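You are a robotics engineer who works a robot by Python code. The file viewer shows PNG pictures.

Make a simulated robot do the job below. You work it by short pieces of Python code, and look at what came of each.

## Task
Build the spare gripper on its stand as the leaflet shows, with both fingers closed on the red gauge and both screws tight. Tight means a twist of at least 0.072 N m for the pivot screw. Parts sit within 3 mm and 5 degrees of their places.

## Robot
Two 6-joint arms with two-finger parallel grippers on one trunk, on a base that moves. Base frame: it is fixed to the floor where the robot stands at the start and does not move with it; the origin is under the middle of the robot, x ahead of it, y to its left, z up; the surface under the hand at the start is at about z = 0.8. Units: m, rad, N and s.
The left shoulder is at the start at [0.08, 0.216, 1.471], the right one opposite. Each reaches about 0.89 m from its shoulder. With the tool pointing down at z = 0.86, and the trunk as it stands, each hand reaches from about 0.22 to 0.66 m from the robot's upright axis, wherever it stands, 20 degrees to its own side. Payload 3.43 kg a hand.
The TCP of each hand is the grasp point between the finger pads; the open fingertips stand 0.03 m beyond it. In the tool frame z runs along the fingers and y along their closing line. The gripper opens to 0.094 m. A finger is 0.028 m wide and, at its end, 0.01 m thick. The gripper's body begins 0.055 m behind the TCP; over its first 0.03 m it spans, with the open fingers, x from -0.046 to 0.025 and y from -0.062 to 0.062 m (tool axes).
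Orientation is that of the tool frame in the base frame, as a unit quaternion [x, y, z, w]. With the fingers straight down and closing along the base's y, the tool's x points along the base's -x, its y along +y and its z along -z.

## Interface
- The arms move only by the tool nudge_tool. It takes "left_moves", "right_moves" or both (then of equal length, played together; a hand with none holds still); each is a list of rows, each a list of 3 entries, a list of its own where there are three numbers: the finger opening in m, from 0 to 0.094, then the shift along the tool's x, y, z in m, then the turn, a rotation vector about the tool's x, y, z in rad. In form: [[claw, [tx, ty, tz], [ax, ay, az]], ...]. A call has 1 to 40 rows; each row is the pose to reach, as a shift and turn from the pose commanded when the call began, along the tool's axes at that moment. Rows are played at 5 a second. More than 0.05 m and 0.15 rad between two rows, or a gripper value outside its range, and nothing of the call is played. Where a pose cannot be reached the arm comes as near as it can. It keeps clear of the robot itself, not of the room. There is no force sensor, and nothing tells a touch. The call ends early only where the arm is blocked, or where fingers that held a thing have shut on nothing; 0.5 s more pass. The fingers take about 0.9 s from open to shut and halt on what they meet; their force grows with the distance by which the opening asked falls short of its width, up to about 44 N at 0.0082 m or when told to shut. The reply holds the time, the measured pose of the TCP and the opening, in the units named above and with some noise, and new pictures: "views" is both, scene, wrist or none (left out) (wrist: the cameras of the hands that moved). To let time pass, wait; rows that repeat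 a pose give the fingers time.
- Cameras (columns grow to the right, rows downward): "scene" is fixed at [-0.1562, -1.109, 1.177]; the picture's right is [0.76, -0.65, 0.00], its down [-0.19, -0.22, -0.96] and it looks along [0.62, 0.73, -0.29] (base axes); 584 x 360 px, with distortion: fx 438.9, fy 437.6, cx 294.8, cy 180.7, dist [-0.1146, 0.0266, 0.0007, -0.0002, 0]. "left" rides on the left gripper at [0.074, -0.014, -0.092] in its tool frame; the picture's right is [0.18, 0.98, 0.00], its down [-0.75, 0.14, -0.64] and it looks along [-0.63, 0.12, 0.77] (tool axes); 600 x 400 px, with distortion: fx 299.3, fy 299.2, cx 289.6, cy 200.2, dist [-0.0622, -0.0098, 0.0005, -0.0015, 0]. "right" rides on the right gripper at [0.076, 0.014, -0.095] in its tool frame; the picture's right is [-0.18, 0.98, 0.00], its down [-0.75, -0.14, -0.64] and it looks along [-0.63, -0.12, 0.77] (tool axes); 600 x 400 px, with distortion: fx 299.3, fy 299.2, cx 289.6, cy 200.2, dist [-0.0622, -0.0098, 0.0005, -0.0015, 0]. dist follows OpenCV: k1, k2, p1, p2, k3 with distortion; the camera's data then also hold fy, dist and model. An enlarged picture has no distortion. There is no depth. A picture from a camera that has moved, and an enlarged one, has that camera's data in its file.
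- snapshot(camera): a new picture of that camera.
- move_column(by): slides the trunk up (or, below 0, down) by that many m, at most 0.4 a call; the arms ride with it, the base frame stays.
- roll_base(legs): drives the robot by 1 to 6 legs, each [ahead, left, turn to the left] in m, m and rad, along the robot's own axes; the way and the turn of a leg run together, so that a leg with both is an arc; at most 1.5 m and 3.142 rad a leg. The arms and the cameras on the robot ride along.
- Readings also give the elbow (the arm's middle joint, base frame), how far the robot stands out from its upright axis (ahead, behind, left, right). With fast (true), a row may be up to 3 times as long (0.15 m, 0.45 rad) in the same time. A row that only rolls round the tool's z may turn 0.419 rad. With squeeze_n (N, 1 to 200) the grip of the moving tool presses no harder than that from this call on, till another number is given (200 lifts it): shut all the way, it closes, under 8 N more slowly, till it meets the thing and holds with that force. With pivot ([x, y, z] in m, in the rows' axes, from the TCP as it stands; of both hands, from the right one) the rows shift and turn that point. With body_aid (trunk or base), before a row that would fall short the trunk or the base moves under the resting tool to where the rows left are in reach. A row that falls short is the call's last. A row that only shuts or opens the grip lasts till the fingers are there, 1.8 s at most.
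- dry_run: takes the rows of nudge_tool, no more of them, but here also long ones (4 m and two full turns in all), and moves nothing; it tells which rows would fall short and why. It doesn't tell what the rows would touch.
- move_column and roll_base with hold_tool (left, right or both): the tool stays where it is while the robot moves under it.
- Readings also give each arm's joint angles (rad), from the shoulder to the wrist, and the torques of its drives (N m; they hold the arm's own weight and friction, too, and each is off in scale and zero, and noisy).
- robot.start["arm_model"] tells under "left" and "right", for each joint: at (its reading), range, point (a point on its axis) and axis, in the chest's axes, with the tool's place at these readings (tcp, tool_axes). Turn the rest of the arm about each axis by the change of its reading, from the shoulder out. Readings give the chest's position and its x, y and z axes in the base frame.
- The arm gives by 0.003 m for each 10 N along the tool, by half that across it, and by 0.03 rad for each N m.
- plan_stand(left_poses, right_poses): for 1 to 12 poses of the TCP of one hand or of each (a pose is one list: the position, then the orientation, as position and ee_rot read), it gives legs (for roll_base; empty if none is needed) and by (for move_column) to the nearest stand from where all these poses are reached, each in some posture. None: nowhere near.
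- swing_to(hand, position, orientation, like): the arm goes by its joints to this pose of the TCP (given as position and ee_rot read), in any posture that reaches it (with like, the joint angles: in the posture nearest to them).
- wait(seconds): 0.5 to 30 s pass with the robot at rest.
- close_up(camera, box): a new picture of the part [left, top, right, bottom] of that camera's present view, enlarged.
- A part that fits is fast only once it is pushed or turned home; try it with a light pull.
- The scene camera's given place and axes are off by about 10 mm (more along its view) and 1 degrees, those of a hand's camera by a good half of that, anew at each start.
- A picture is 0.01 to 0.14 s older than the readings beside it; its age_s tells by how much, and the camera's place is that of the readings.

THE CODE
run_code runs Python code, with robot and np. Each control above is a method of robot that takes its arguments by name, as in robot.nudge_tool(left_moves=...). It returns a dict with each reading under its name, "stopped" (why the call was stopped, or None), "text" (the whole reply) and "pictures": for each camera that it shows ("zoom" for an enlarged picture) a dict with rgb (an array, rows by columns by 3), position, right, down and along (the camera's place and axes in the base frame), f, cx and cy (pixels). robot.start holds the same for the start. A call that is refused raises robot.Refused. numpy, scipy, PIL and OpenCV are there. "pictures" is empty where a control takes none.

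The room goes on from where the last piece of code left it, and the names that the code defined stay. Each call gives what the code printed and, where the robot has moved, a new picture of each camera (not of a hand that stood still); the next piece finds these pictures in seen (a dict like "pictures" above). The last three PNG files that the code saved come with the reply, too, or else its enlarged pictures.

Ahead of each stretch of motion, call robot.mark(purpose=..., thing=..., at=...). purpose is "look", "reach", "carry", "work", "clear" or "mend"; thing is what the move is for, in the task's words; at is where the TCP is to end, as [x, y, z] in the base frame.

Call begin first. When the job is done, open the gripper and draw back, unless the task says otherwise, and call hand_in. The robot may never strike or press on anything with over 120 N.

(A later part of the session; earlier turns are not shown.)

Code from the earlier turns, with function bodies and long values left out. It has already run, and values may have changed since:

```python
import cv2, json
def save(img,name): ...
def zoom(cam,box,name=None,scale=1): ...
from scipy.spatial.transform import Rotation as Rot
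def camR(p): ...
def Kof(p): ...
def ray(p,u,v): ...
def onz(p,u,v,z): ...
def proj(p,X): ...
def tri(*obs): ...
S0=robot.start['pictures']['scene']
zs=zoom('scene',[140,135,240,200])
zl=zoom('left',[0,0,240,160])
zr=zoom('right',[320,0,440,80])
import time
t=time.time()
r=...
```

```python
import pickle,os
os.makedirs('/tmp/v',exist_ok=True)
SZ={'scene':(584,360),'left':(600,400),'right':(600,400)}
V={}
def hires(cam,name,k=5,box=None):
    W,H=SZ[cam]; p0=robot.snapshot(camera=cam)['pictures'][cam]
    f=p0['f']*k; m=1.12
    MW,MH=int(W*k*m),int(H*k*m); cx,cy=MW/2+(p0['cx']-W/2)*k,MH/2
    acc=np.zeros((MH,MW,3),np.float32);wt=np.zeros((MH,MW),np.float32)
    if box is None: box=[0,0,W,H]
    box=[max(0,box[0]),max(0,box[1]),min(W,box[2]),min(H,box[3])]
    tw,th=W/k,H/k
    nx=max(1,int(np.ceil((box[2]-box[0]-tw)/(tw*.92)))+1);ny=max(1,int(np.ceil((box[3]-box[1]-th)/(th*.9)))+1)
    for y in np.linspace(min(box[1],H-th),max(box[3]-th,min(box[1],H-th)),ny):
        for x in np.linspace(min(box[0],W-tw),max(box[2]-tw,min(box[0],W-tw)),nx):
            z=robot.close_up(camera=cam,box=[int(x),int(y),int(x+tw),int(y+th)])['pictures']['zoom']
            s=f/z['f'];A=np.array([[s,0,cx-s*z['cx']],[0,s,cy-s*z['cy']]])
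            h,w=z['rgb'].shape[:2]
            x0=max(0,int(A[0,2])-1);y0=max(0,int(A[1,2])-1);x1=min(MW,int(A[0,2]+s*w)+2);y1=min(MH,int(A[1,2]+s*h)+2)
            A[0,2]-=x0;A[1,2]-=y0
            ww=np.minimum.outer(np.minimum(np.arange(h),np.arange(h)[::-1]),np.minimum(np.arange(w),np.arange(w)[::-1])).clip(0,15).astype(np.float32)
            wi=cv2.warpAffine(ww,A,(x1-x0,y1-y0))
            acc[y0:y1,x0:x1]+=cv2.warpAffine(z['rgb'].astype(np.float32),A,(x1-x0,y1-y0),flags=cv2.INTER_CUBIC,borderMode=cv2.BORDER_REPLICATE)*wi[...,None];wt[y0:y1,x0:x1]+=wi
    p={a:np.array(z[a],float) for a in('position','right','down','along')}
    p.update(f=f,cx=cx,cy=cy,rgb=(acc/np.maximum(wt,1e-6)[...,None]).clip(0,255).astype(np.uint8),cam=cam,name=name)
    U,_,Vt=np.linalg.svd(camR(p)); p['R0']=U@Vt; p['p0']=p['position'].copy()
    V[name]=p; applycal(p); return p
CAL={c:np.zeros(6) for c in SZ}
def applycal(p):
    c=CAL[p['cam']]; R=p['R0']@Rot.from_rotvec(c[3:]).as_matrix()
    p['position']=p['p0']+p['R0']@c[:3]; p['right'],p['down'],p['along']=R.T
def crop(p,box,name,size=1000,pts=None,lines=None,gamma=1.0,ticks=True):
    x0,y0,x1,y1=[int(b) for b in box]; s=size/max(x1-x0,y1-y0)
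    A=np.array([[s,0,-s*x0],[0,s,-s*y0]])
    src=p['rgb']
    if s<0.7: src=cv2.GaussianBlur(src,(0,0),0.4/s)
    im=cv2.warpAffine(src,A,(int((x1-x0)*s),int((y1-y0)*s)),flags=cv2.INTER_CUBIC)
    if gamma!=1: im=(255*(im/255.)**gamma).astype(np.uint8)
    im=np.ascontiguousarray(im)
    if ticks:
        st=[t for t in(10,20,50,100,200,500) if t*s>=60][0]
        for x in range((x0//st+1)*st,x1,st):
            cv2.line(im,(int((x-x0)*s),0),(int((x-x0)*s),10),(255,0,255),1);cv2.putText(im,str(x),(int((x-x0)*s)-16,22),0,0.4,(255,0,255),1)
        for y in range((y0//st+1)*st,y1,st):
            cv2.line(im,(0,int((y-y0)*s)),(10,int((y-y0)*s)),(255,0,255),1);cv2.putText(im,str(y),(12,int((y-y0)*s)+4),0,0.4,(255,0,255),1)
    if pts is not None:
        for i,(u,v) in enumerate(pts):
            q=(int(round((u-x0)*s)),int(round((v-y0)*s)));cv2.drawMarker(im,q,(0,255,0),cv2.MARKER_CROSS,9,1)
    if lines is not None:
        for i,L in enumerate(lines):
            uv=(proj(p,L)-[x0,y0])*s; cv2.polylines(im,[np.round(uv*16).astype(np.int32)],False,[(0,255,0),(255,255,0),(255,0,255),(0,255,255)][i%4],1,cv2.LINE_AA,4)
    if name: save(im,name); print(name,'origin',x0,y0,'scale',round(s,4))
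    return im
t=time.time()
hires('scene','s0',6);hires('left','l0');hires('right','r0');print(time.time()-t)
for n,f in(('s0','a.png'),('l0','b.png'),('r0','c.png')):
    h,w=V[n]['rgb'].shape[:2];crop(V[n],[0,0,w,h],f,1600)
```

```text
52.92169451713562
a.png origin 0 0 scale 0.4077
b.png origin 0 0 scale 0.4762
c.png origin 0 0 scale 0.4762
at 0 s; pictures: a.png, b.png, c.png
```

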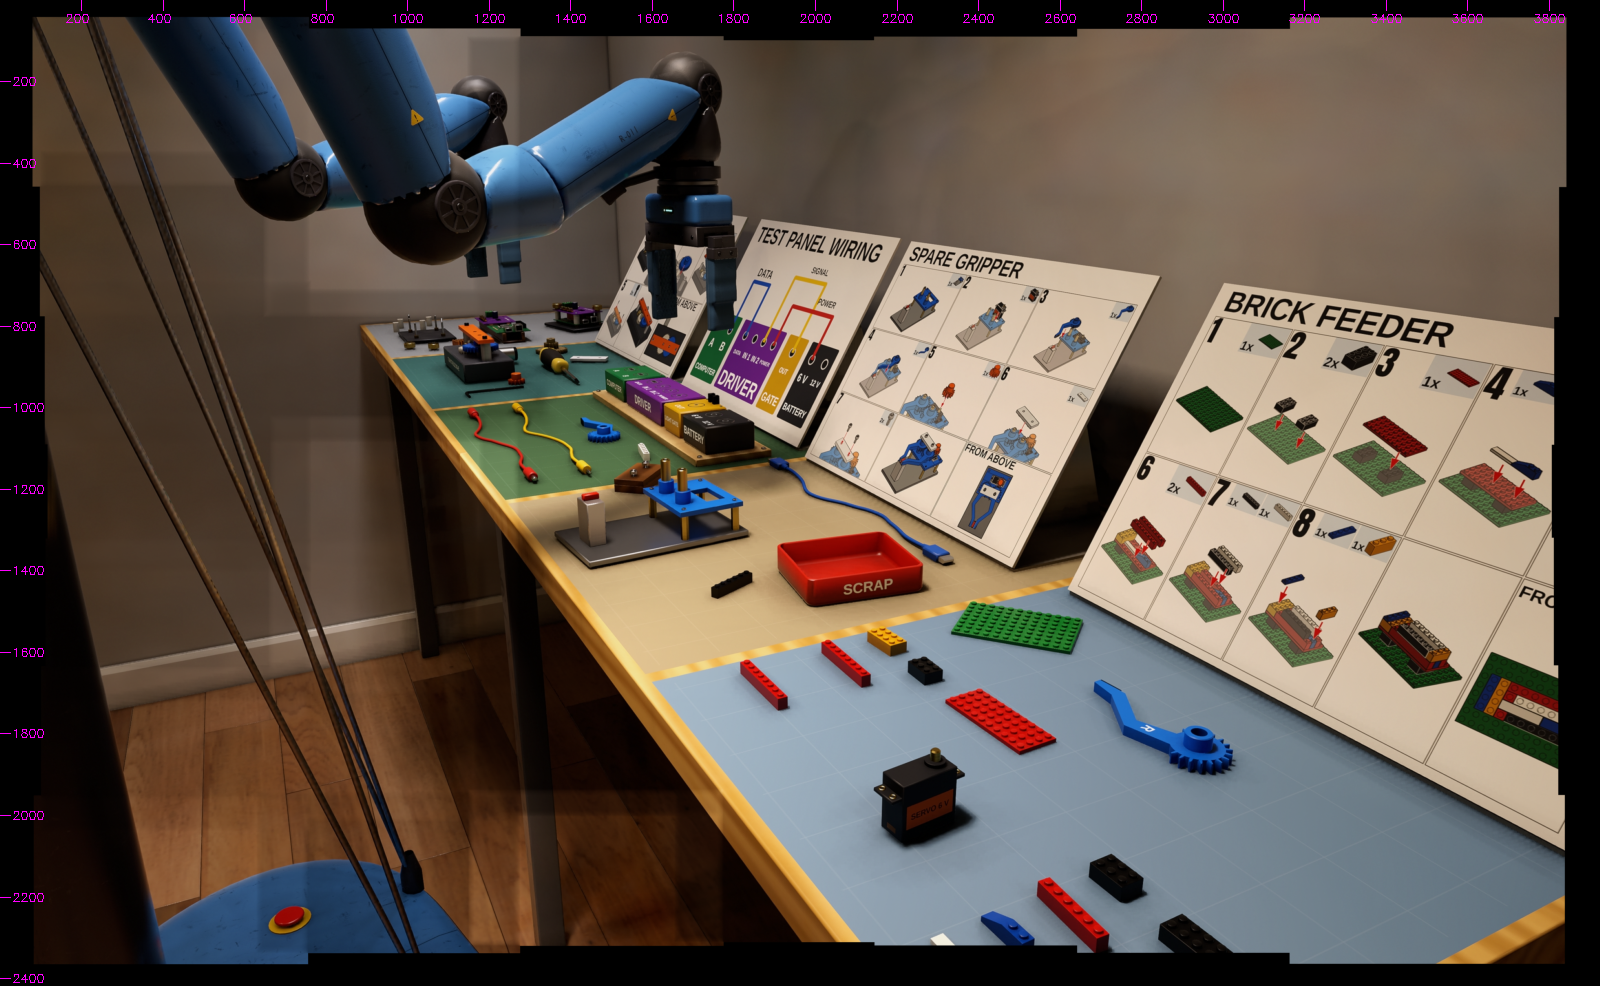

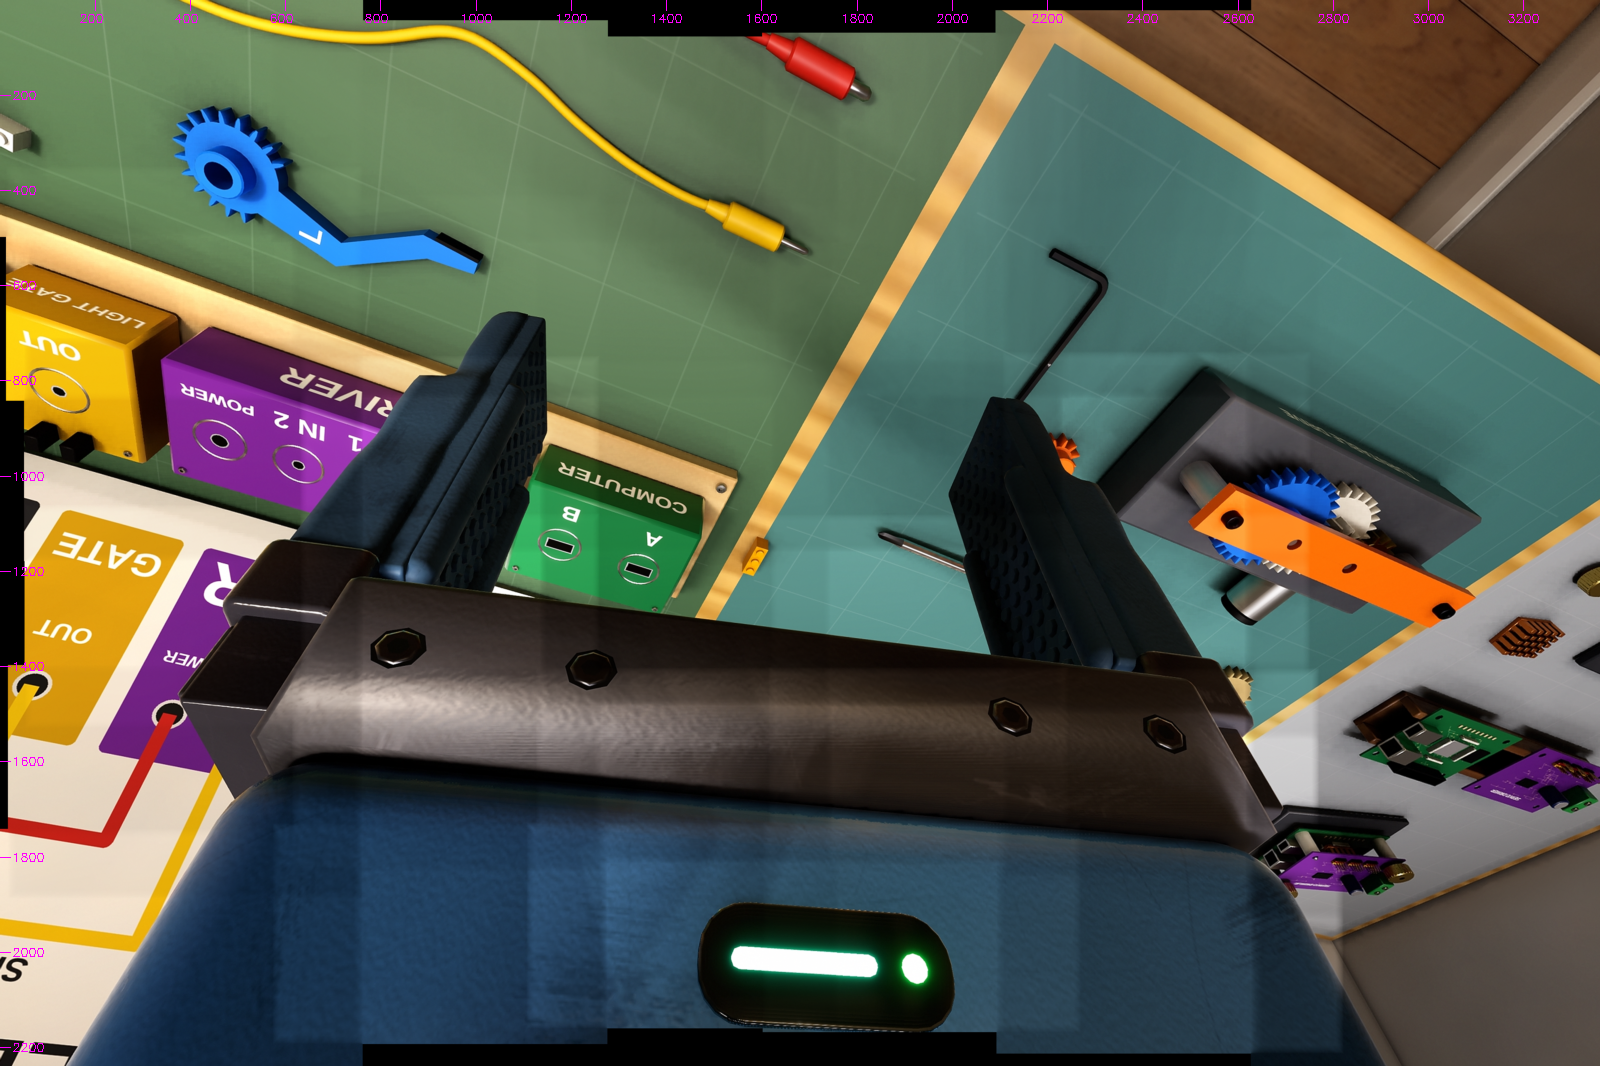

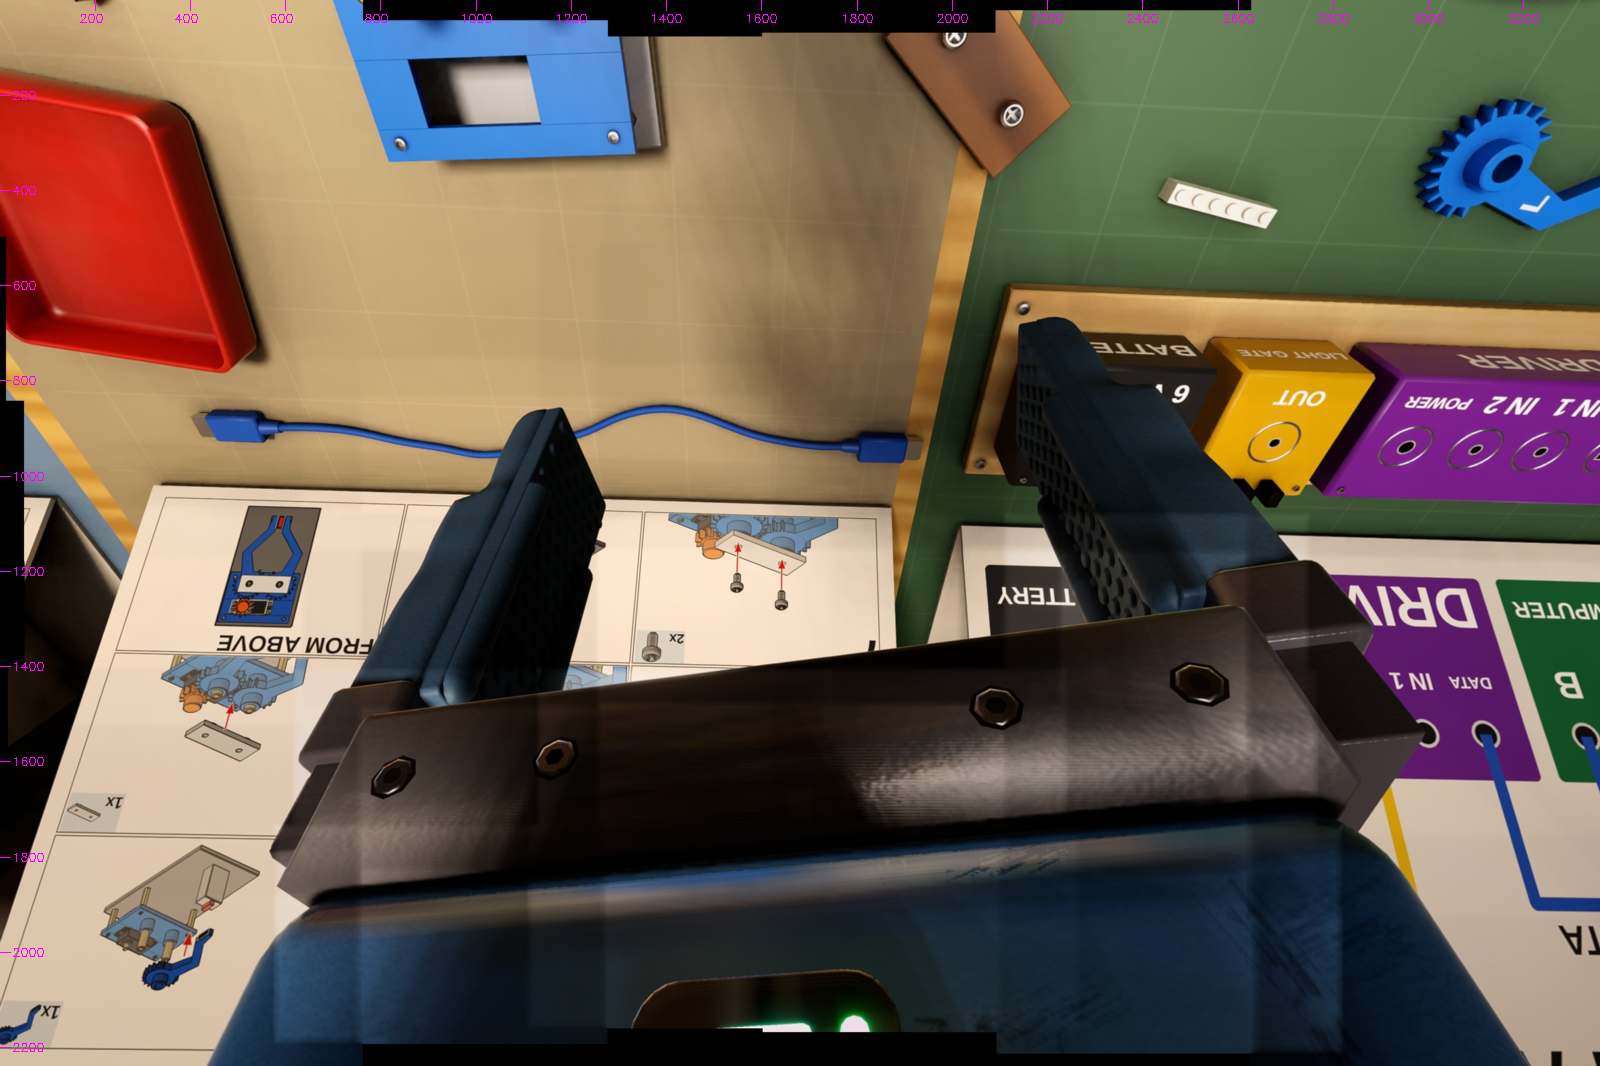

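```python
def sheet(items,name,half=30,cell=240,cols=6,gamma=0.8):
    rows=(len(items)+cols-1)//cols; out=np.zeros((rows*cell,min(cols,len(items))*cell,3),np.uint8)
    for i,(lab,vn,u,v) in enumerate(items):
        s=cell/(2*half);A=np.array([[s,0,cell/2-s*u],[0,s,cell/2-s*v]])
        im=cv2.warpAffine(V[vn]['rgb'],A,(cell,cell),flags=cv2.INTER_CUBIC); im=np.ascontiguousarray((255*(im/255.)**gamma).astype(np.uint8))
        c=cell//2
        for d in(-1,1):
            cv2.line(im,(c+4*d,c),(c+14*d,c),(0,255,0),1);cv2.line(im,(c,c+4*d),(c,c+14*d),(0,255,0),1)
        cv2.putText(im,f'{lab} {vn} {u:.0f},{v:.0f}',(3,13),0,0.42,(255,0,255),1); im[-1]=255;im[:,-1]=255
        out[i//cols*cell:(i//cols+1)*cell,i%cols*cell:(i%cols+1)*cell]=im
    save(out,name)
def z2m(z,vn,u,v):
    p=V[vn];return ((u-z['cx'])/z['f']*p['f']+p['cx'],(v-z['cy'])/z['f']*p['f']+p['cy'])
zs2=zoom('scene',[220,162,280,202]);zr2=zoom('right',[110,0,250,93]);zs3=zoom('scene',[112,95,222,160]);zl3=zoom('left',[320,60,600,300])
OBS={}
def ob(l,vn,u,v): OBS.setdefault(l,{})[vn]=(float(u),float(v))
def obz(l,z,vn,u,v): ob(l,vn,*z2m(z,vn,(u-.5)/2,(v-.5)/2))
for l,a,b in [('pl_fr',(920,395),(252,433)),('pl_fl',(627,224),(1024,409)),('sl_fl',(660,294),(730,317)),('sl_fr',(789,371),(376,327)),('sl_nr',(654,394),(311,113))]:
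    obz(l,zs2,'s0',*a);obz(l,zr2,'r0',*b)
obz('scrF',zs2,'s0',209,103);obz('scrF',zr,'r0',637,321);obz('scrN',zs2,'s0',121,165);obz('scrN',zr,'r0',429,27)
obz('blk1',zs2,'s0',146,111);obz('blk1',zr,'r0',851,287)
obz('Lhub',zs,'s0',832,209);obz('Lhub',zl,'l0',445,347);ob('Lhub','r0',1507/.4762,168/.4762)
obz('pscr1',zs2,'s0',603,64);ob('pscr1','r0',1024/.4762,308/.4762)
obz('pscr2',zs3,'s0',1043,486);ob('pscr2','l0',721/.4762,488/.4762)
for l,a,b in [('oh1',(544,253),(657,481)),('oh2',(528,239),(723,510)),('sdtip',(961,457),(161,468)),('hexend',(506,513),(366,133)),('ttc',(396,303),(880,452)),('matc',(183,356),(1128,357))]:
    obz(l,zs3,'s0',*a);obz(l,zl3,'l0',*b)
for l,a,b in [('out',(59,391),(1274,442)),('pow',(219,440),(1406,446)),('in2',(298,465),(1475,449)),('Lelb',(337,266),(1541,230)),('pscr3',(181,470),(1341,489))]:
    ob(l,'l0',a[0]/.4762,a[1]/.4762);ob(l,'r0',b[0]/.4762,b[1]/.4762)
for l,a,b in [('lf_br',(1013,558),(166,497)),('lf_bl',(812,455),(877,519)),('lf_pin',(999,482),(242,606)),('lf_mr',(1051,474),(117,650))]:
    ob(l,'s0',a[0]/.4077,a[1]/.4077);ob(l,'r0',b[0]/.4762,b[1]/.4762)
ob('matc2','l0',1055/.4762,43/.4762);obz('matc2',zs3,'s0',350,562)
it=[(l,vn,*uv) for l in OBS for vn,uv in OBS[l].items()]
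sheet(it[:30],'a.png');sheet(it[30:],'b.png')
```

```text
at 0 s; pictures: a.png, b.png
```

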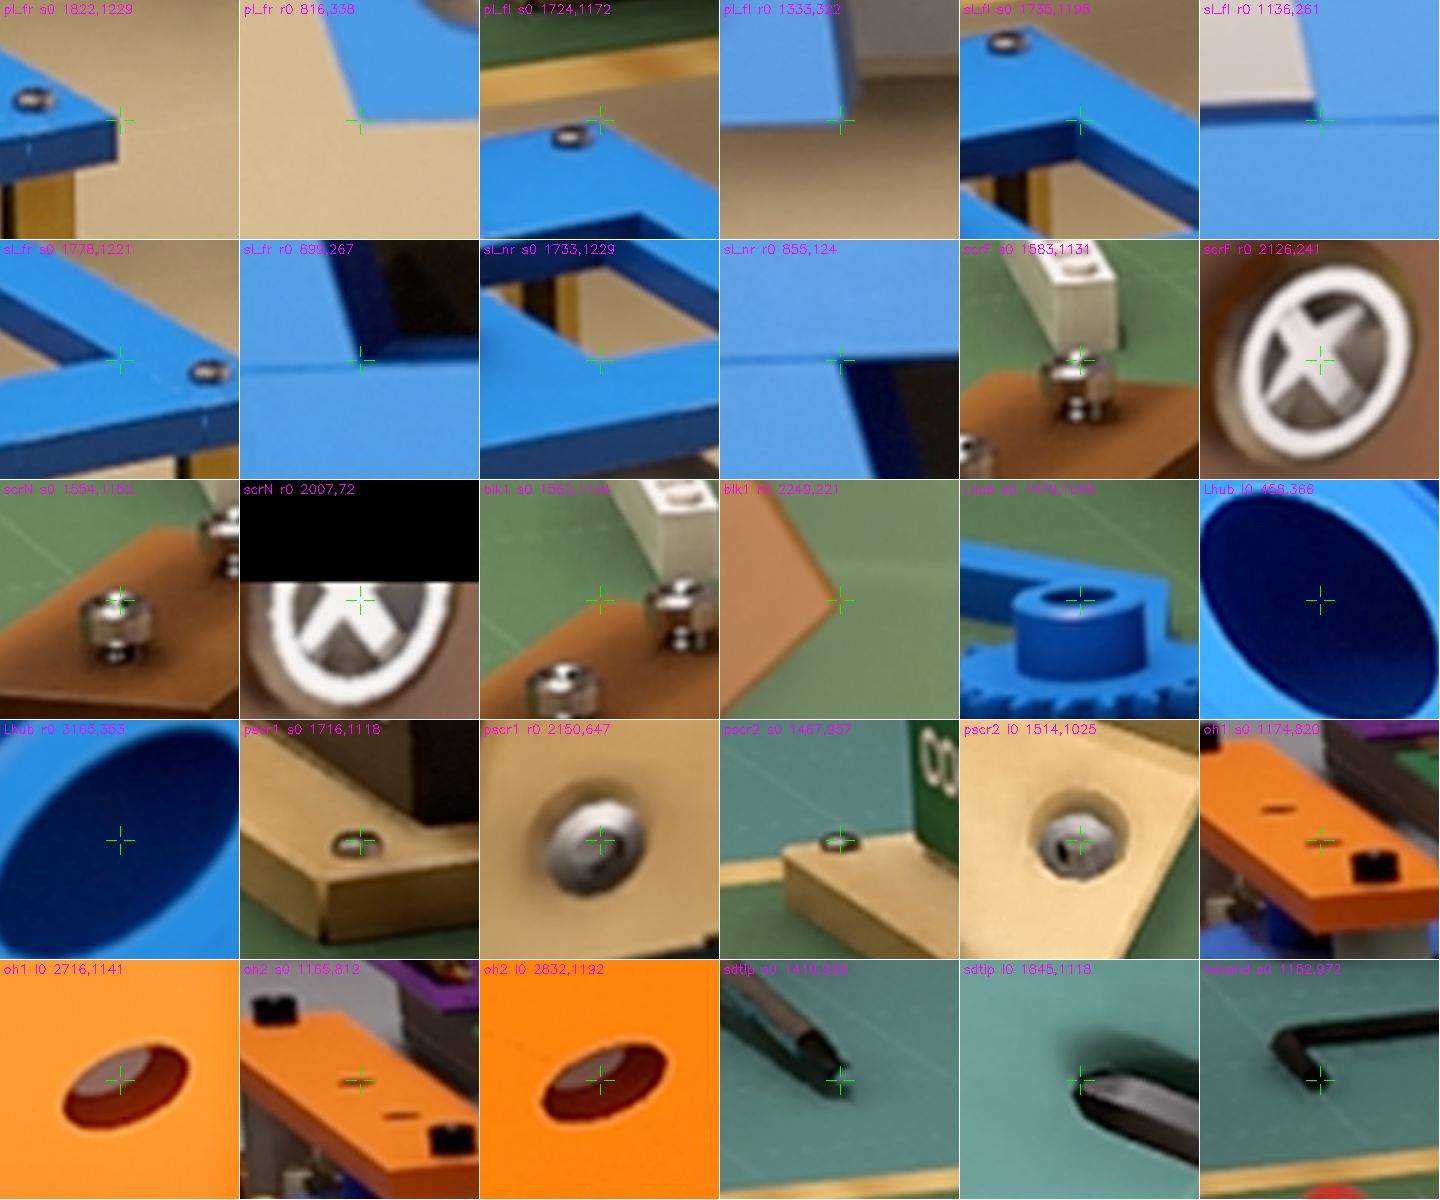

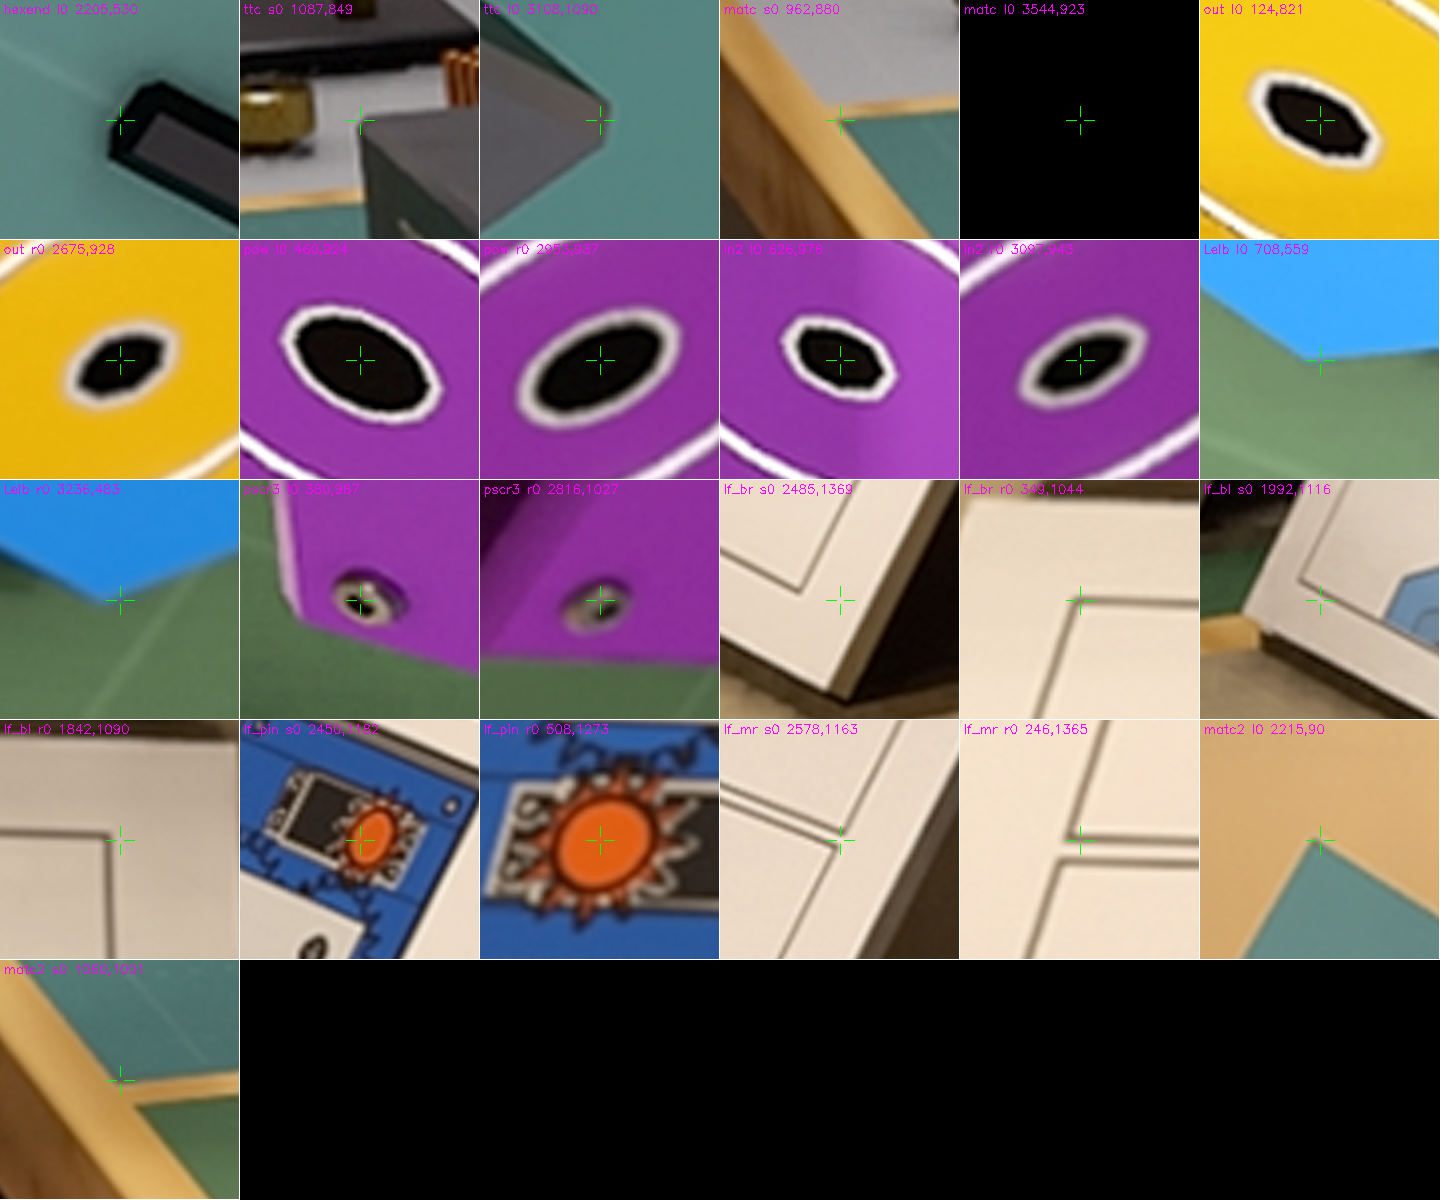

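```python
from scipy.optimize import least_squares
from scipy.sparse import lil_matrix
def adj(l,vn,du,dv): u,v=OBS[l][vn];OBS[l][vn]=(u+du,v+dv)
adj('Lelb','l0',-2.5,0.3);adj('Lelb','r0',-4,.5);adj('lf_br','s0',-10,-1.7);adj('lf_br','r0',-.8,0);adj('lf_bl','s0',-5,-5);adj('lf_bl','r0',-2.7,-1.2);adj('lf_pin','s0',2.7,-.7);adj('lf_pin','r0',.7,1)
adj('lf_mr','s0',-.8,1.8);adj('lf_mr','r0',-2.7,-.5);adj('matc2','l0',-1.3,0);adj('matc2','s0',0,1);adj('oh1','l0',1.3,1.7);adj('oh2','l0',1,0);adj('Lhub','s0',0,-.7);adj('scrF','r0',1.2,0);adj('scrF','s0',-.5,-.3);adj('scrN','s0',-.8,0);adj('Lhub','l0',0,1);adj('Lhub','r0',1,0);adj('sdtip','l0',-1.5,2)
for l in('pl_fr','pl_fl','sl_fl','sl_fr','sl_nr'): adj(l,'r0',0,.4)
SAMEZ=[['pl_fr','pl_fl','sl_fl','sl_fr','sl_nr'],['scrF','scrN'],['pscr1','pscr2'],['oh1','oh2'],['matc','matc2'],['out','pow','in2'],['lf_br','lf_bl']]
DV={}
def applycal(p):
    c=CAL[p['cam']]+DV.get(p['name'],np.zeros(6)); R=p['R0']@Rot.from_rotvec(c[3:]).as_matrix()
    p['position']=p['p0']+p['R0']@c[:3]; p['right'],p['down'],p['along']=R.T
LM={}
PRI={'scene':np.array([.008,.008,.015,.012,.012,.012]),'left':np.array([.004,.004,.006,.007,.007,.007]),'right':np.array([.004,.004,.006,.007,.007,.007])}
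EXTRA=[]
def BA(sv=(0.0001,0.0002),sig=1.0,verbose=True):
    cams=list(SZ);ls=[l for l in OBS if len(OBS[l])>=2];vs=sorted({v for l in ls for v in OBS[l]})
    X0=np.array([tri(*[(V[v],*uv) for v,uv in OBS[l].items()])[0] for l in ls])
    li=np.array([i for i,l in enumerate(ls) for v in OBS[l]]);vi=np.array([vs.index(v) for l in ls for v in OBS[l]]);uv=np.array([OBS[l][v] for l in ls for v in OBS[l]])
    ci=np.array([cams.index(V[v]['cam']) for v in vs]);R0=np.array([V[v]['R0'] for v in vs]);P0=np.array([V[v]['p0'] for v in vs]);F=np.array([V[v]['f'] for v in vs]);C=np.array([[V[v]['cx'],V[v]['cy']] for v in vs])
    nv=len(vs);sw=np.array([[1e-6]*6 if V[v]['cam']=='scene' else [sv[0]]*3+[sv[1]]*3 for v in vs]);pw=np.array([PRI[c] for c in cams])
    grp=[[ls.index(l) for l in g if l in ls] for g in SAMEZ]
    def un(x): return x[:18].reshape(3,6)*pw,x[18:18+6*nv].reshape(nv,6)*sw,x[18+6*nv:].reshape(-1,3)*1e-3+X0
    def rp(x):
        c,d,X=un(x);t=c[ci]+d;R=R0@Rot.from_rotvec(t[:,3:]).as_matrix();P=P0+np.einsum('nij,nj->ni',R0,t[:,:3])
        q=np.einsum('nji,nj->ni',R[vi],X[li]-P[vi]);return q[:,:2]/q[:,2:]*F[vi,None]+C[vi]-uv
    w=np.ones(len(li))
    def res(x):
        c,d,X=un(x);r=[(rp(x)*w[:,None]).ravel()/sig,x[:18+6*nv]]
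        for g in grp:
            if len(g)>1:r.append((X[g,2]-X[g,2].mean())/0.0001)
        for e in EXTRA: r.append(np.atleast_1d(e(dict(zip(cams,c)),lambda l:X[ls.index(l)])))
        return np.concatenate(r)
    x=np.concatenate([(np.array([CAL[c] for c in cams])/pw).ravel(),np.zeros(6*nv+3*len(ls))])
    for it in range(8):
        r0=res(x);J=np.empty((len(r0),len(x)))
        for j in range(len(x)):
            y=x.copy();y[j]+=1e-4;J[:,j]=(res(y)-r0)/1e-4
        H=J.T@J+1e-9*np.eye(len(x));x=x-np.linalg.solve(H,J.T@r0)
        e=np.linalg.norm(rp(x),axis=1)/sig
        if it>=1: w=1/np.sqrt(1+(e/2)**2)
    c,d,X=un(x);sd=np.sqrt(np.diag(np.linalg.inv(H)))
    for i,k in enumerate(cams):CAL[k]=c[i]
    DV.clear();DV.update(zip(vs,d));LM.update(zip(ls,X))
    for p in V.values():applycal(p)
    global RES; RES={(ls[a],vs[b]):r for a,b,r in zip(li,vi,rp(x))}
    if verbose:
        print('median px',np.median(e)*sig,'n',len(e),'worst',[(ls[li[i]],vs[vi[i]],round(e[i]*sig,1)) for i in np.argsort(-e)[:6]])
        for i,k in enumerate(cams):print(k,(c[i]*1000).round(2),'sd',(sd[6*i:6*i+6]*pw[i]*1000).round(2))
BA()
for l in LM:print(l,LM[l])
```

```text
median px 0.21390787413463563 n 55 worst [('oh2', 's0', np.float64(1.3)), ('pscr2', 's0', np.float64(1.0)), ('oh1', 's0', np.float64(0.8)), ('ttc', 's0', np.float64(0.8)), ('pscr1', 's0', np.float64(0.6)), ('sdtip', 's0', np.float64(0.6))]
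scene [  0.46   5.3   13.71 -18.19   7.69   2.37] sd [ 5.42  4.65 10.54  2.85  3.68  4.69]
left [ 1.48  1.44 -5.11 -1.53 13.53 -1.79] sd [3.59 3.07 4.06 5.04 3.3  3.41]
right [-1.66 -0.33  2.64 -5.57 -5.05  7.5 ] sd [3.17 2.93 3.88 5.5  3.11 3.05]
pl_fr [ 0.4732 -0.2852  0.8261]
pl_fl [ 0.4887 -0.1943  0.8261]
sl_fl [ 0.4729 -0.2246  0.8261]
sl_fr [ 0.4659 -0.2651  0.8261]
sl_nr [ 0.4454 -0.2617  0.8261]
scrF [ 0.5067 -0.0526  0.8099]
scrN [ 0.4771 -0.0732  0.8099]
blk1 [ 0.5095 -0.029   0.8027]
Lhub [0.5659 0.1446 0.8046]
pscr1 [ 0.5909 -0.0434  0.7983]
pscr2 [0.6884 0.3679 0.7983]
oh1 [0.6254 0.6474 0.8577]
oh2 [0.6344 0.6856 0.8577]
sdtip [0.71   0.4669 0.7906]
hexend [0.534  0.4972 0.7889]
ttc [0.6148 0.7788 0.8205]
matc [0.562  0.8949 0.787 ]
out [0.6656 0.0661 0.8319]
pow [0.6801 0.1285 0.832 ]
in2 [0.6884 0.1616 0.8319]
Lelb [0.6006 0.1786 0.7943]
pscr3 [0.7016 0.1057 0.8323]
lf_br [ 0.6093 -0.5156  0.7988]
lf_bl [ 0.7028 -0.1243  0.7988]
lf_pin [ 0.653  -0.4654  0.8523]
lf_mr [ 0.6516 -0.5253  0.8736]
matc2 [0.4595 0.4646 0.787 ]
at 0 s; pictures: none, as the robot has not moved
```

```python
crop(V['s0'],[2120,1810,2400,2090],'a.png',1000,gamma=0.5)
crop(V['s0'],[1340,1090,1860,1410],'b.png',1500,gamma=0.8)
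crop(V['r0'],[430,1040,700,1330],'c.png',1100,gamma=0.8)
```

```text
a.png origin 2120 1810 scale 3.5714
b.png origin 1340 1090 scale 2.8846
c.png origin 430 1040 scale 3.7931
at 0 s; pictures: a.png, b.png, c.png
```

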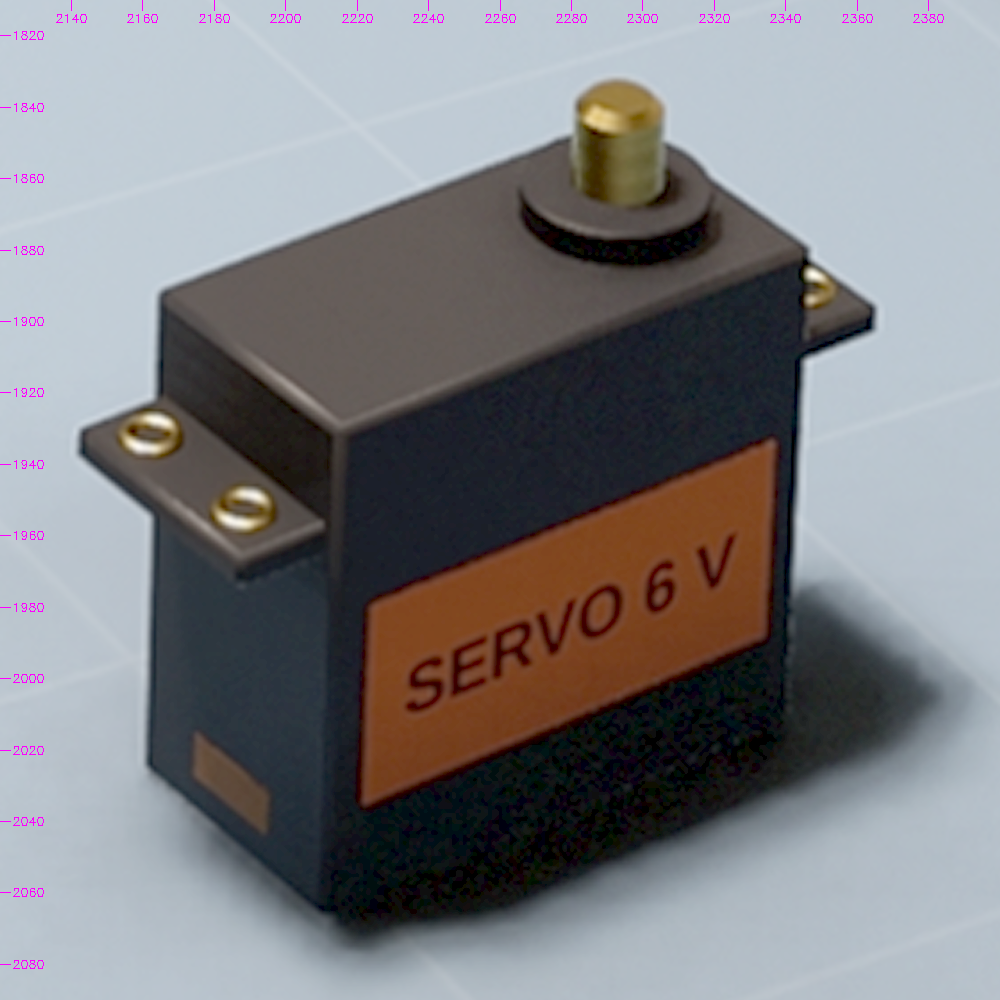

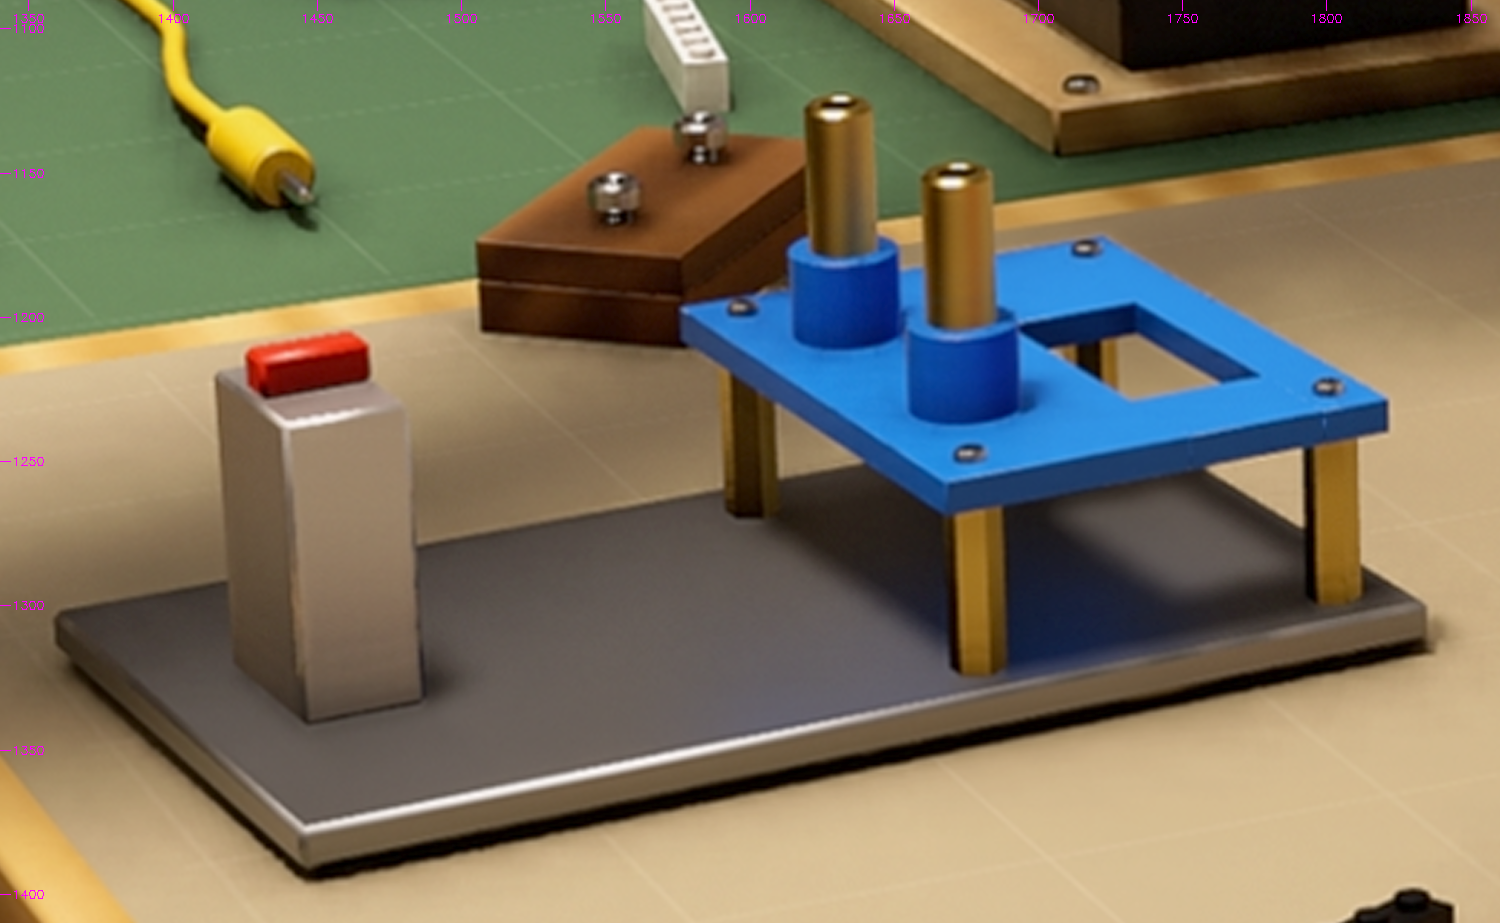

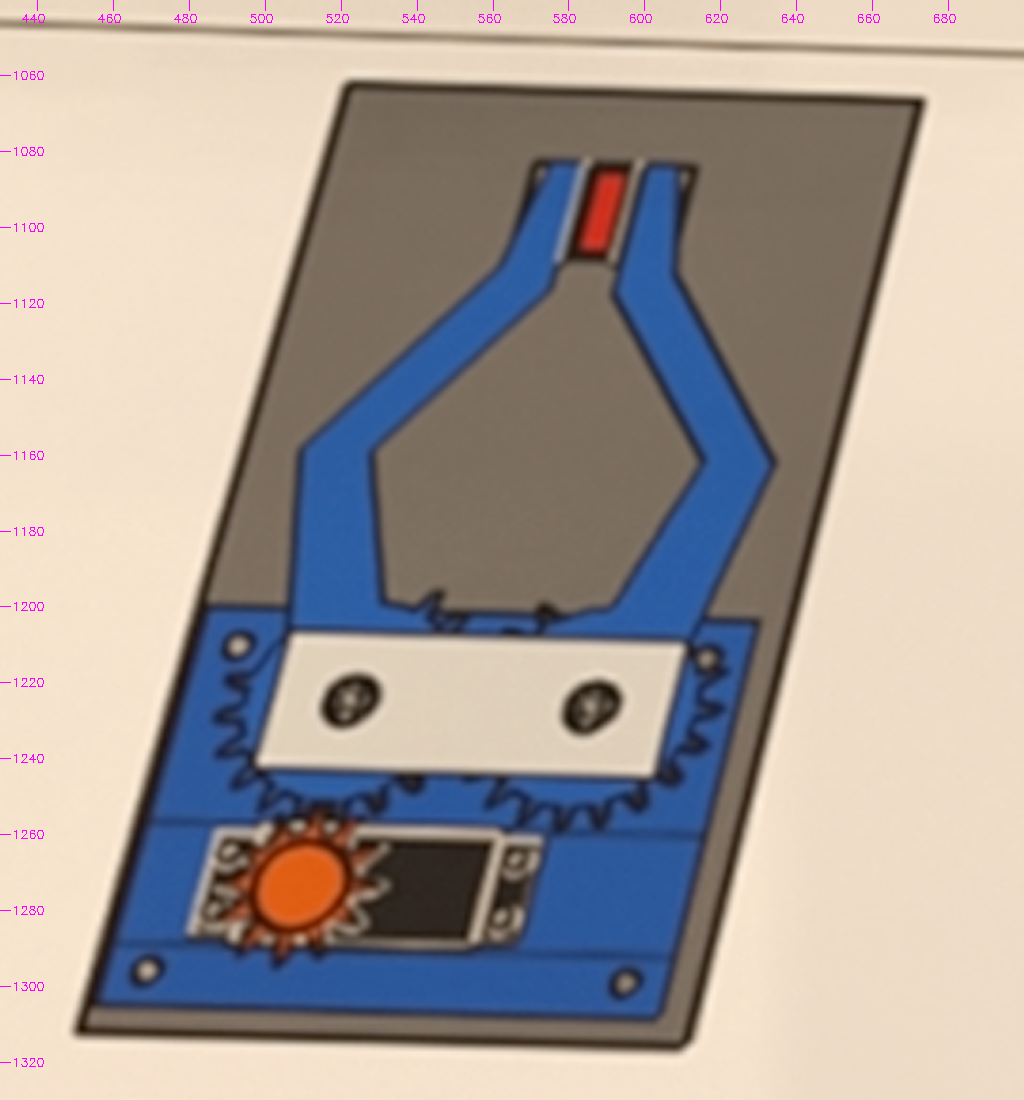

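```python
s0=V['s0'];ZT=0.787
def cc(o,s): return lambda x,y:(o[0]+x/s,o[1]+y/s)
def height(p,uv,xy):
    o,d=ray(p,*uv);t=np.dot(np.array(xy[:2])-o[:2],d[:2])/np.dot(d[:2],d[:2]);return o+t*d
c=cc((2120,1810),3.5714)
b=[onz(s0,*c(*q),ZT) for q in[(148,765),(330,912)]];print(b)
t=[height(s0,c(*q),bb) for q,bb in zip([(160,297),(338,430)],b)];print(t)
zt=np.mean([q[2] for q in t]);T=[onz(s0,*c(*q),zt) for q in[(160,297),(338,430),(808,250)]];print(T,np.linalg.norm(T[0]-T[1]),np.linalg.norm(T[2]-T[1]),np.degrees(np.arctan2(*(T[2]-T[1])[1::-1])),(T[0]+T[2])/2)
c=cc((1340,1090),2.8846)
zp=0.8261
for n,q in dict(nl=(682,305),nr=(947,487),fr=(1388,401),fl=(1103,237)).items():print(n,onz(s0,*c(*q),zp))
for base,col,top in[((846,331),(844,252),(839,103)),((964,403),(962,321),(957,172))]:
    B=onz(s0,*c(*base),zp);print(B,height(s0,c(*col),B),height(s0,c(*top),B))
print('Rhub',onz(s0,1198/.4077,733/.4077,0.8046),'Rtip',onz(s0,1100/.4077,682/.4077,0.794))
print('pinion',onz(s0,*z2m(zs3,'s0',349,228),ZT),'plate',onz(s0,*z2m(zs3,'s0',502,174),ZT+.008),'sd end',onz(s0,*z2m(zs3,'s0',416,168),ZT+.015))
for i in range(3):
    r=robot.wait(seconds=0.5);print(r['left_position'],r['left_ee_rot'],r['right_position'],r['robot x, y, heading'],r['right_joint torques'],r['right_joint angles'],r['chest position'])
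    p=robot.snapshot(camera='left')['pictures']['left'];print('   ',p['position'],p['right'],p['along'],np.array(p['position'])-r['left_position'])
```

```text
[array([ 0.2378, -0.7217,  0.787 ]), array([ 0.2356, -0.7408,  0.787 ])]
[array([ 0.2378, -0.7217,  0.8231]), array([ 0.2353, -0.7405,  0.8234])]
[array([ 0.2376, -0.7219,  0.8232]), array([ 0.2354, -0.7403,  0.8232]), array([ 0.2741, -0.7461,  0.8232])] 0.018554056683885784 0.03909399884330131 -8.475989808063641 [ 0.2559 -0.734   0.8232]
nl [ 0.4215 -0.1814  0.8261]
nr [ 0.4043 -0.275   0.8261]
fr [ 0.4729 -0.2851  0.8261]
fl [ 0.4882 -0.1944  0.8261]
[ 0.4328 -0.2077  0.8261] [ 0.4329 -0.2078  0.8382] [ 0.4331 -0.2079  0.8607]
[ 0.4268 -0.2464  0.8261] [ 0.427  -0.2465  0.8383] [ 0.427  -0.2465  0.8603]
Rhub [ 0.4449 -0.8031  0.8046] Rtip [ 0.4734 -0.7099  0.794 ]
pinion [0.6386 0.5507 0.787 ] plate [0.8262 0.6346 0.795 ] sd end [0.7653 0.6755 0.802 ]
[0.5246, 0.3626, 1.0263] [0.0, 1.0, 0.0, 0.0] [0.512, -0.1422, 1.0265] [-0.0017, -0.0009, 0.002] [-0.84, 10.16, 0.11, 3.2, -0.02, 0.11, -0.04] [-0.168, 0.276, 0.0, 1.726, 0.0, -2.002, 0.168] [0.0003, -0.0005, 1.4712]
    [0.4519 0.3475 1.1165] [-0.1846  0.9828  0.0004] [ 0.6311  0.1188 -0.7665] [-0.0727 -0.0151  0.0902]
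[0.5246, 0.3625, 1.0263] [0.0, 1.0, 0.0, 0.0] [0.512, -0.1423, 1.0265] [-0.0017, -0.0009, 0.002] [-1.04, 10.29, 0.07, 3.3, 0.0, 0.11, -0.06] [-0.168, 0.276, 0.0, 1.726, 0.0, -2.002, 0.168] [0.0003, -0.0005, 1.4712]
    [0.4519 0.3475 1.1165] [-0.1846  0.9828  0.0004] [ 0.6311  0.1188 -0.7665] [-0.0727 -0.015   0.0902]
[0.5246, 0.3625, 1.0263] [0.0, 1.0, 0.0, 0.0] [0.512, -0.1423, 1.0265] [-0.0017, -0.0009, 0.002] [-1.11, 10.3, 0.15, 3.32, -0.04, 0.1, -0.01] [-0.168, 0.276, 0.0, 1.726, 0.0, -2.002, 0.168] [0.0003, -0.0005, 1.4712]
    [0.4519 0.3475 1.1165] [-0.1846  0.9828  0.0004] [ 0.6311  0.1188 -0.7665] [-0.0727 -0.015   0.0902]
at 2 s; pictures: scene
```

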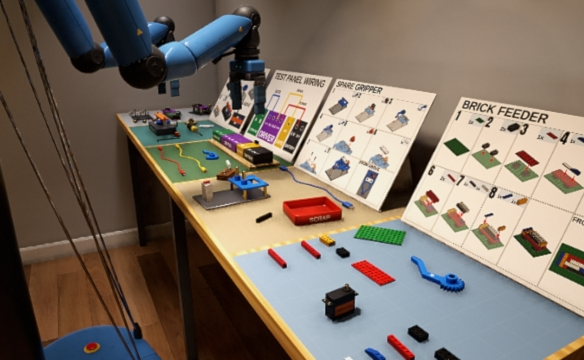

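```python
ST=dict(r);LOG=[]
RD=Rot.from_quat([0,1,0,0])
def yawR(deg): return Rot.from_euler('z',deg,degrees=True)*RD
def pose(h): return np.array(ST[h+'_position'],float),Rot.from_quat(ST[h+'_ee_rot'])
def ypr(R): return (R*RD.inv()).as_euler('zyx',degrees=True)
CLAW={'left':0.094,'right':0.094}
def upd(r,hands=('left','right'),show=True):
    ST.update({k:v for k,v in r.items() if k!='pictures'});LOG.append({k:v for k,v in r.items() if k!='pictures'})
    if r.get('stopped'): print('STOPPED',r['stopped'])
    if show:
        for h in hands:
            p,R=pose(h);print('t',r['time'],h,p,'ypr',ypr(R).round(2),'open',r[h+'_opening'],'q',r[h+'_joint angles'],'tq',r[h+'_joint torques'],'chest',r['chest position'][2])
    return r
def mkrows(h,wps,step=0.04,rstep=0.13,start=None,ease=True):
    p0,R0=start or pose(h);p,R,c=p0,R0,CLAW[h];rows=[]
    for k,w in enumerate(wps):
        p1=np.array(w[0],float) if w[0] is not None else p;R1=w[1] if len(w)>1 and w[1] is not None else R;c1=w[2] if len(w)>2 and w[2] is not None else c
        st=w[3] if len(w)>3 else step
        rv=(R.inv()*R1).as_rotvec();n=max(1,int(np.ceil(max(np.linalg.norm(p1-p)/st,np.linalg.norm(rv)/rstep)-1e-6)))
        ts=list(np.arange(1,n+1)/n)
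        if ease and k==len(wps)-1 and n>=3: ts=list(np.arange(1,n+1)/(n+.4))+[1.]
        for t in ts:
            rows.append([float(c+(c1-c)*t),R0.inv().apply(p+(p1-p)*t-p0).tolist(),(R0.inv()*R*Rot.from_rotvec(rv*t)).as_rotvec().tolist()])
        p,R,c=p1,R1,c1
    return rows
def go(h,wps,dry=False,step=0.04,rstep=0.13,show=True,**kw):
    rows=mkrows(h,wps,step,rstep)
    if dry: r=robot.dry_run(**{h+'_moves':rows});print(len(rows),r['text']);return r
    r=robot.nudge_tool(**{h+'_moves':rows},**kw);CLAW[h]=rows[-1][0];return upd(r,[h],show)
def rel(h,d=(0,0,0),dyaw=0,claw=None,step=0.01,**kw):
    p,R=pose(h);return go(h,[(p+np.array(d),Rot.from_euler('z',dyaw,degrees=True)*R,claw)],step=step,**kw)
def grip(h,c,**kw):
    r=robot.nudge_tool(**{h+'_moves':[[c,[0,0,0],[0,0,0]]]},**kw);CLAW[h]=c;return upd(r,[h])
def view(cam,name,k=5,box=None):
    if box is None and cam!='scene': box=[0,0,600,290]
    p=hires(cam,name,k,box);p['st']=dict(ST)
    if cam!='scene':
        t,R=pose(cam);print(name,'cam in tool',R.inv().apply(p['p0']-t),(R.inv()*Rot.from_matrix(p['R0'])).as_rotvec())
    return p
def show(vn,f='a.png',size=1500,**kw):
    p=V[vn];m=p['rgb'].max(2)>0;ys=np.where(m.any(1))[0];xs=np.where(m.any(0))[0];crop(p,[xs[0],ys[0],xs[-1],ys[-1]],f,size,**kw)
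for n in('s0','l0','r0'):V[n]['st']=dict(ST)
for n,h in(('l0','left'),('r0','right')):
    t,R=pose(h);p=V[n];print(n,R.inv().apply(p['p0']-t),(R.inv()*Rot.from_matrix(p['R0'])).as_rotvec())
robot.mark(purpose='reach',thing='servo',at=[0.256,-0.734,0.846])
upd(robot.move_column(by=-0.07))
view('left','l1');view('right','r1')
go('right',[((0.256,-0.734,0.93),yawR(81.5),0.066),((0.256,-0.734,0.846),)],dry=True)
show('r1')
```

```text
l0 [ 0.0727 -0.015  -0.0902] [-0.5807 -0.4813  1.3249]
r0 [ 0.0765  0.0133 -0.0947] [-0.5048 -0.6101  1.6775]
t 2.9 left [0.5256 0.3632 0.9558] ypr [ 0.  0. -0.] open 0.094 q [0.319, 0.356, 0.0, 1.609, 0.0, -1.965, -0.319] tq [-0.82, 13.53, -0.6, 4.35, 0.03, 0.06, -0.04] chest 1.4019
t 2.9 right [ 0.5135 -0.1419  0.9552] ypr [ 0.  0. -0.] open 0.0943 q [-0.168, 0.276, 0.0, 1.726, 0.0, -2.002, 0.168] tq [-1.61, 9.99, 0.12, 3.09, -0.05, 0.21, 0.0] chest 1.4019
l1 cam in tool [ 0.0747 -0.0144 -0.093 ] [-0.58   -0.4813  1.3256]
r1 cam in tool [ 0.0773  0.0132 -0.0953] [-0.5067 -0.6093  1.6757]
21 right hand would fall short: row 2, 3, 4, 5, 6, 7, 8 (row 2: joint 5 at its end (1 is at the shoulder); short by 0.029 m and 0.07 rad; another posture of the arm reaches the last pose; with body_aid the robot looks for a place from which the rows are in reach)
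a.png origin 0 0 scale 0.4466
at 3 s; pictures: scene, right, left, a.png
```

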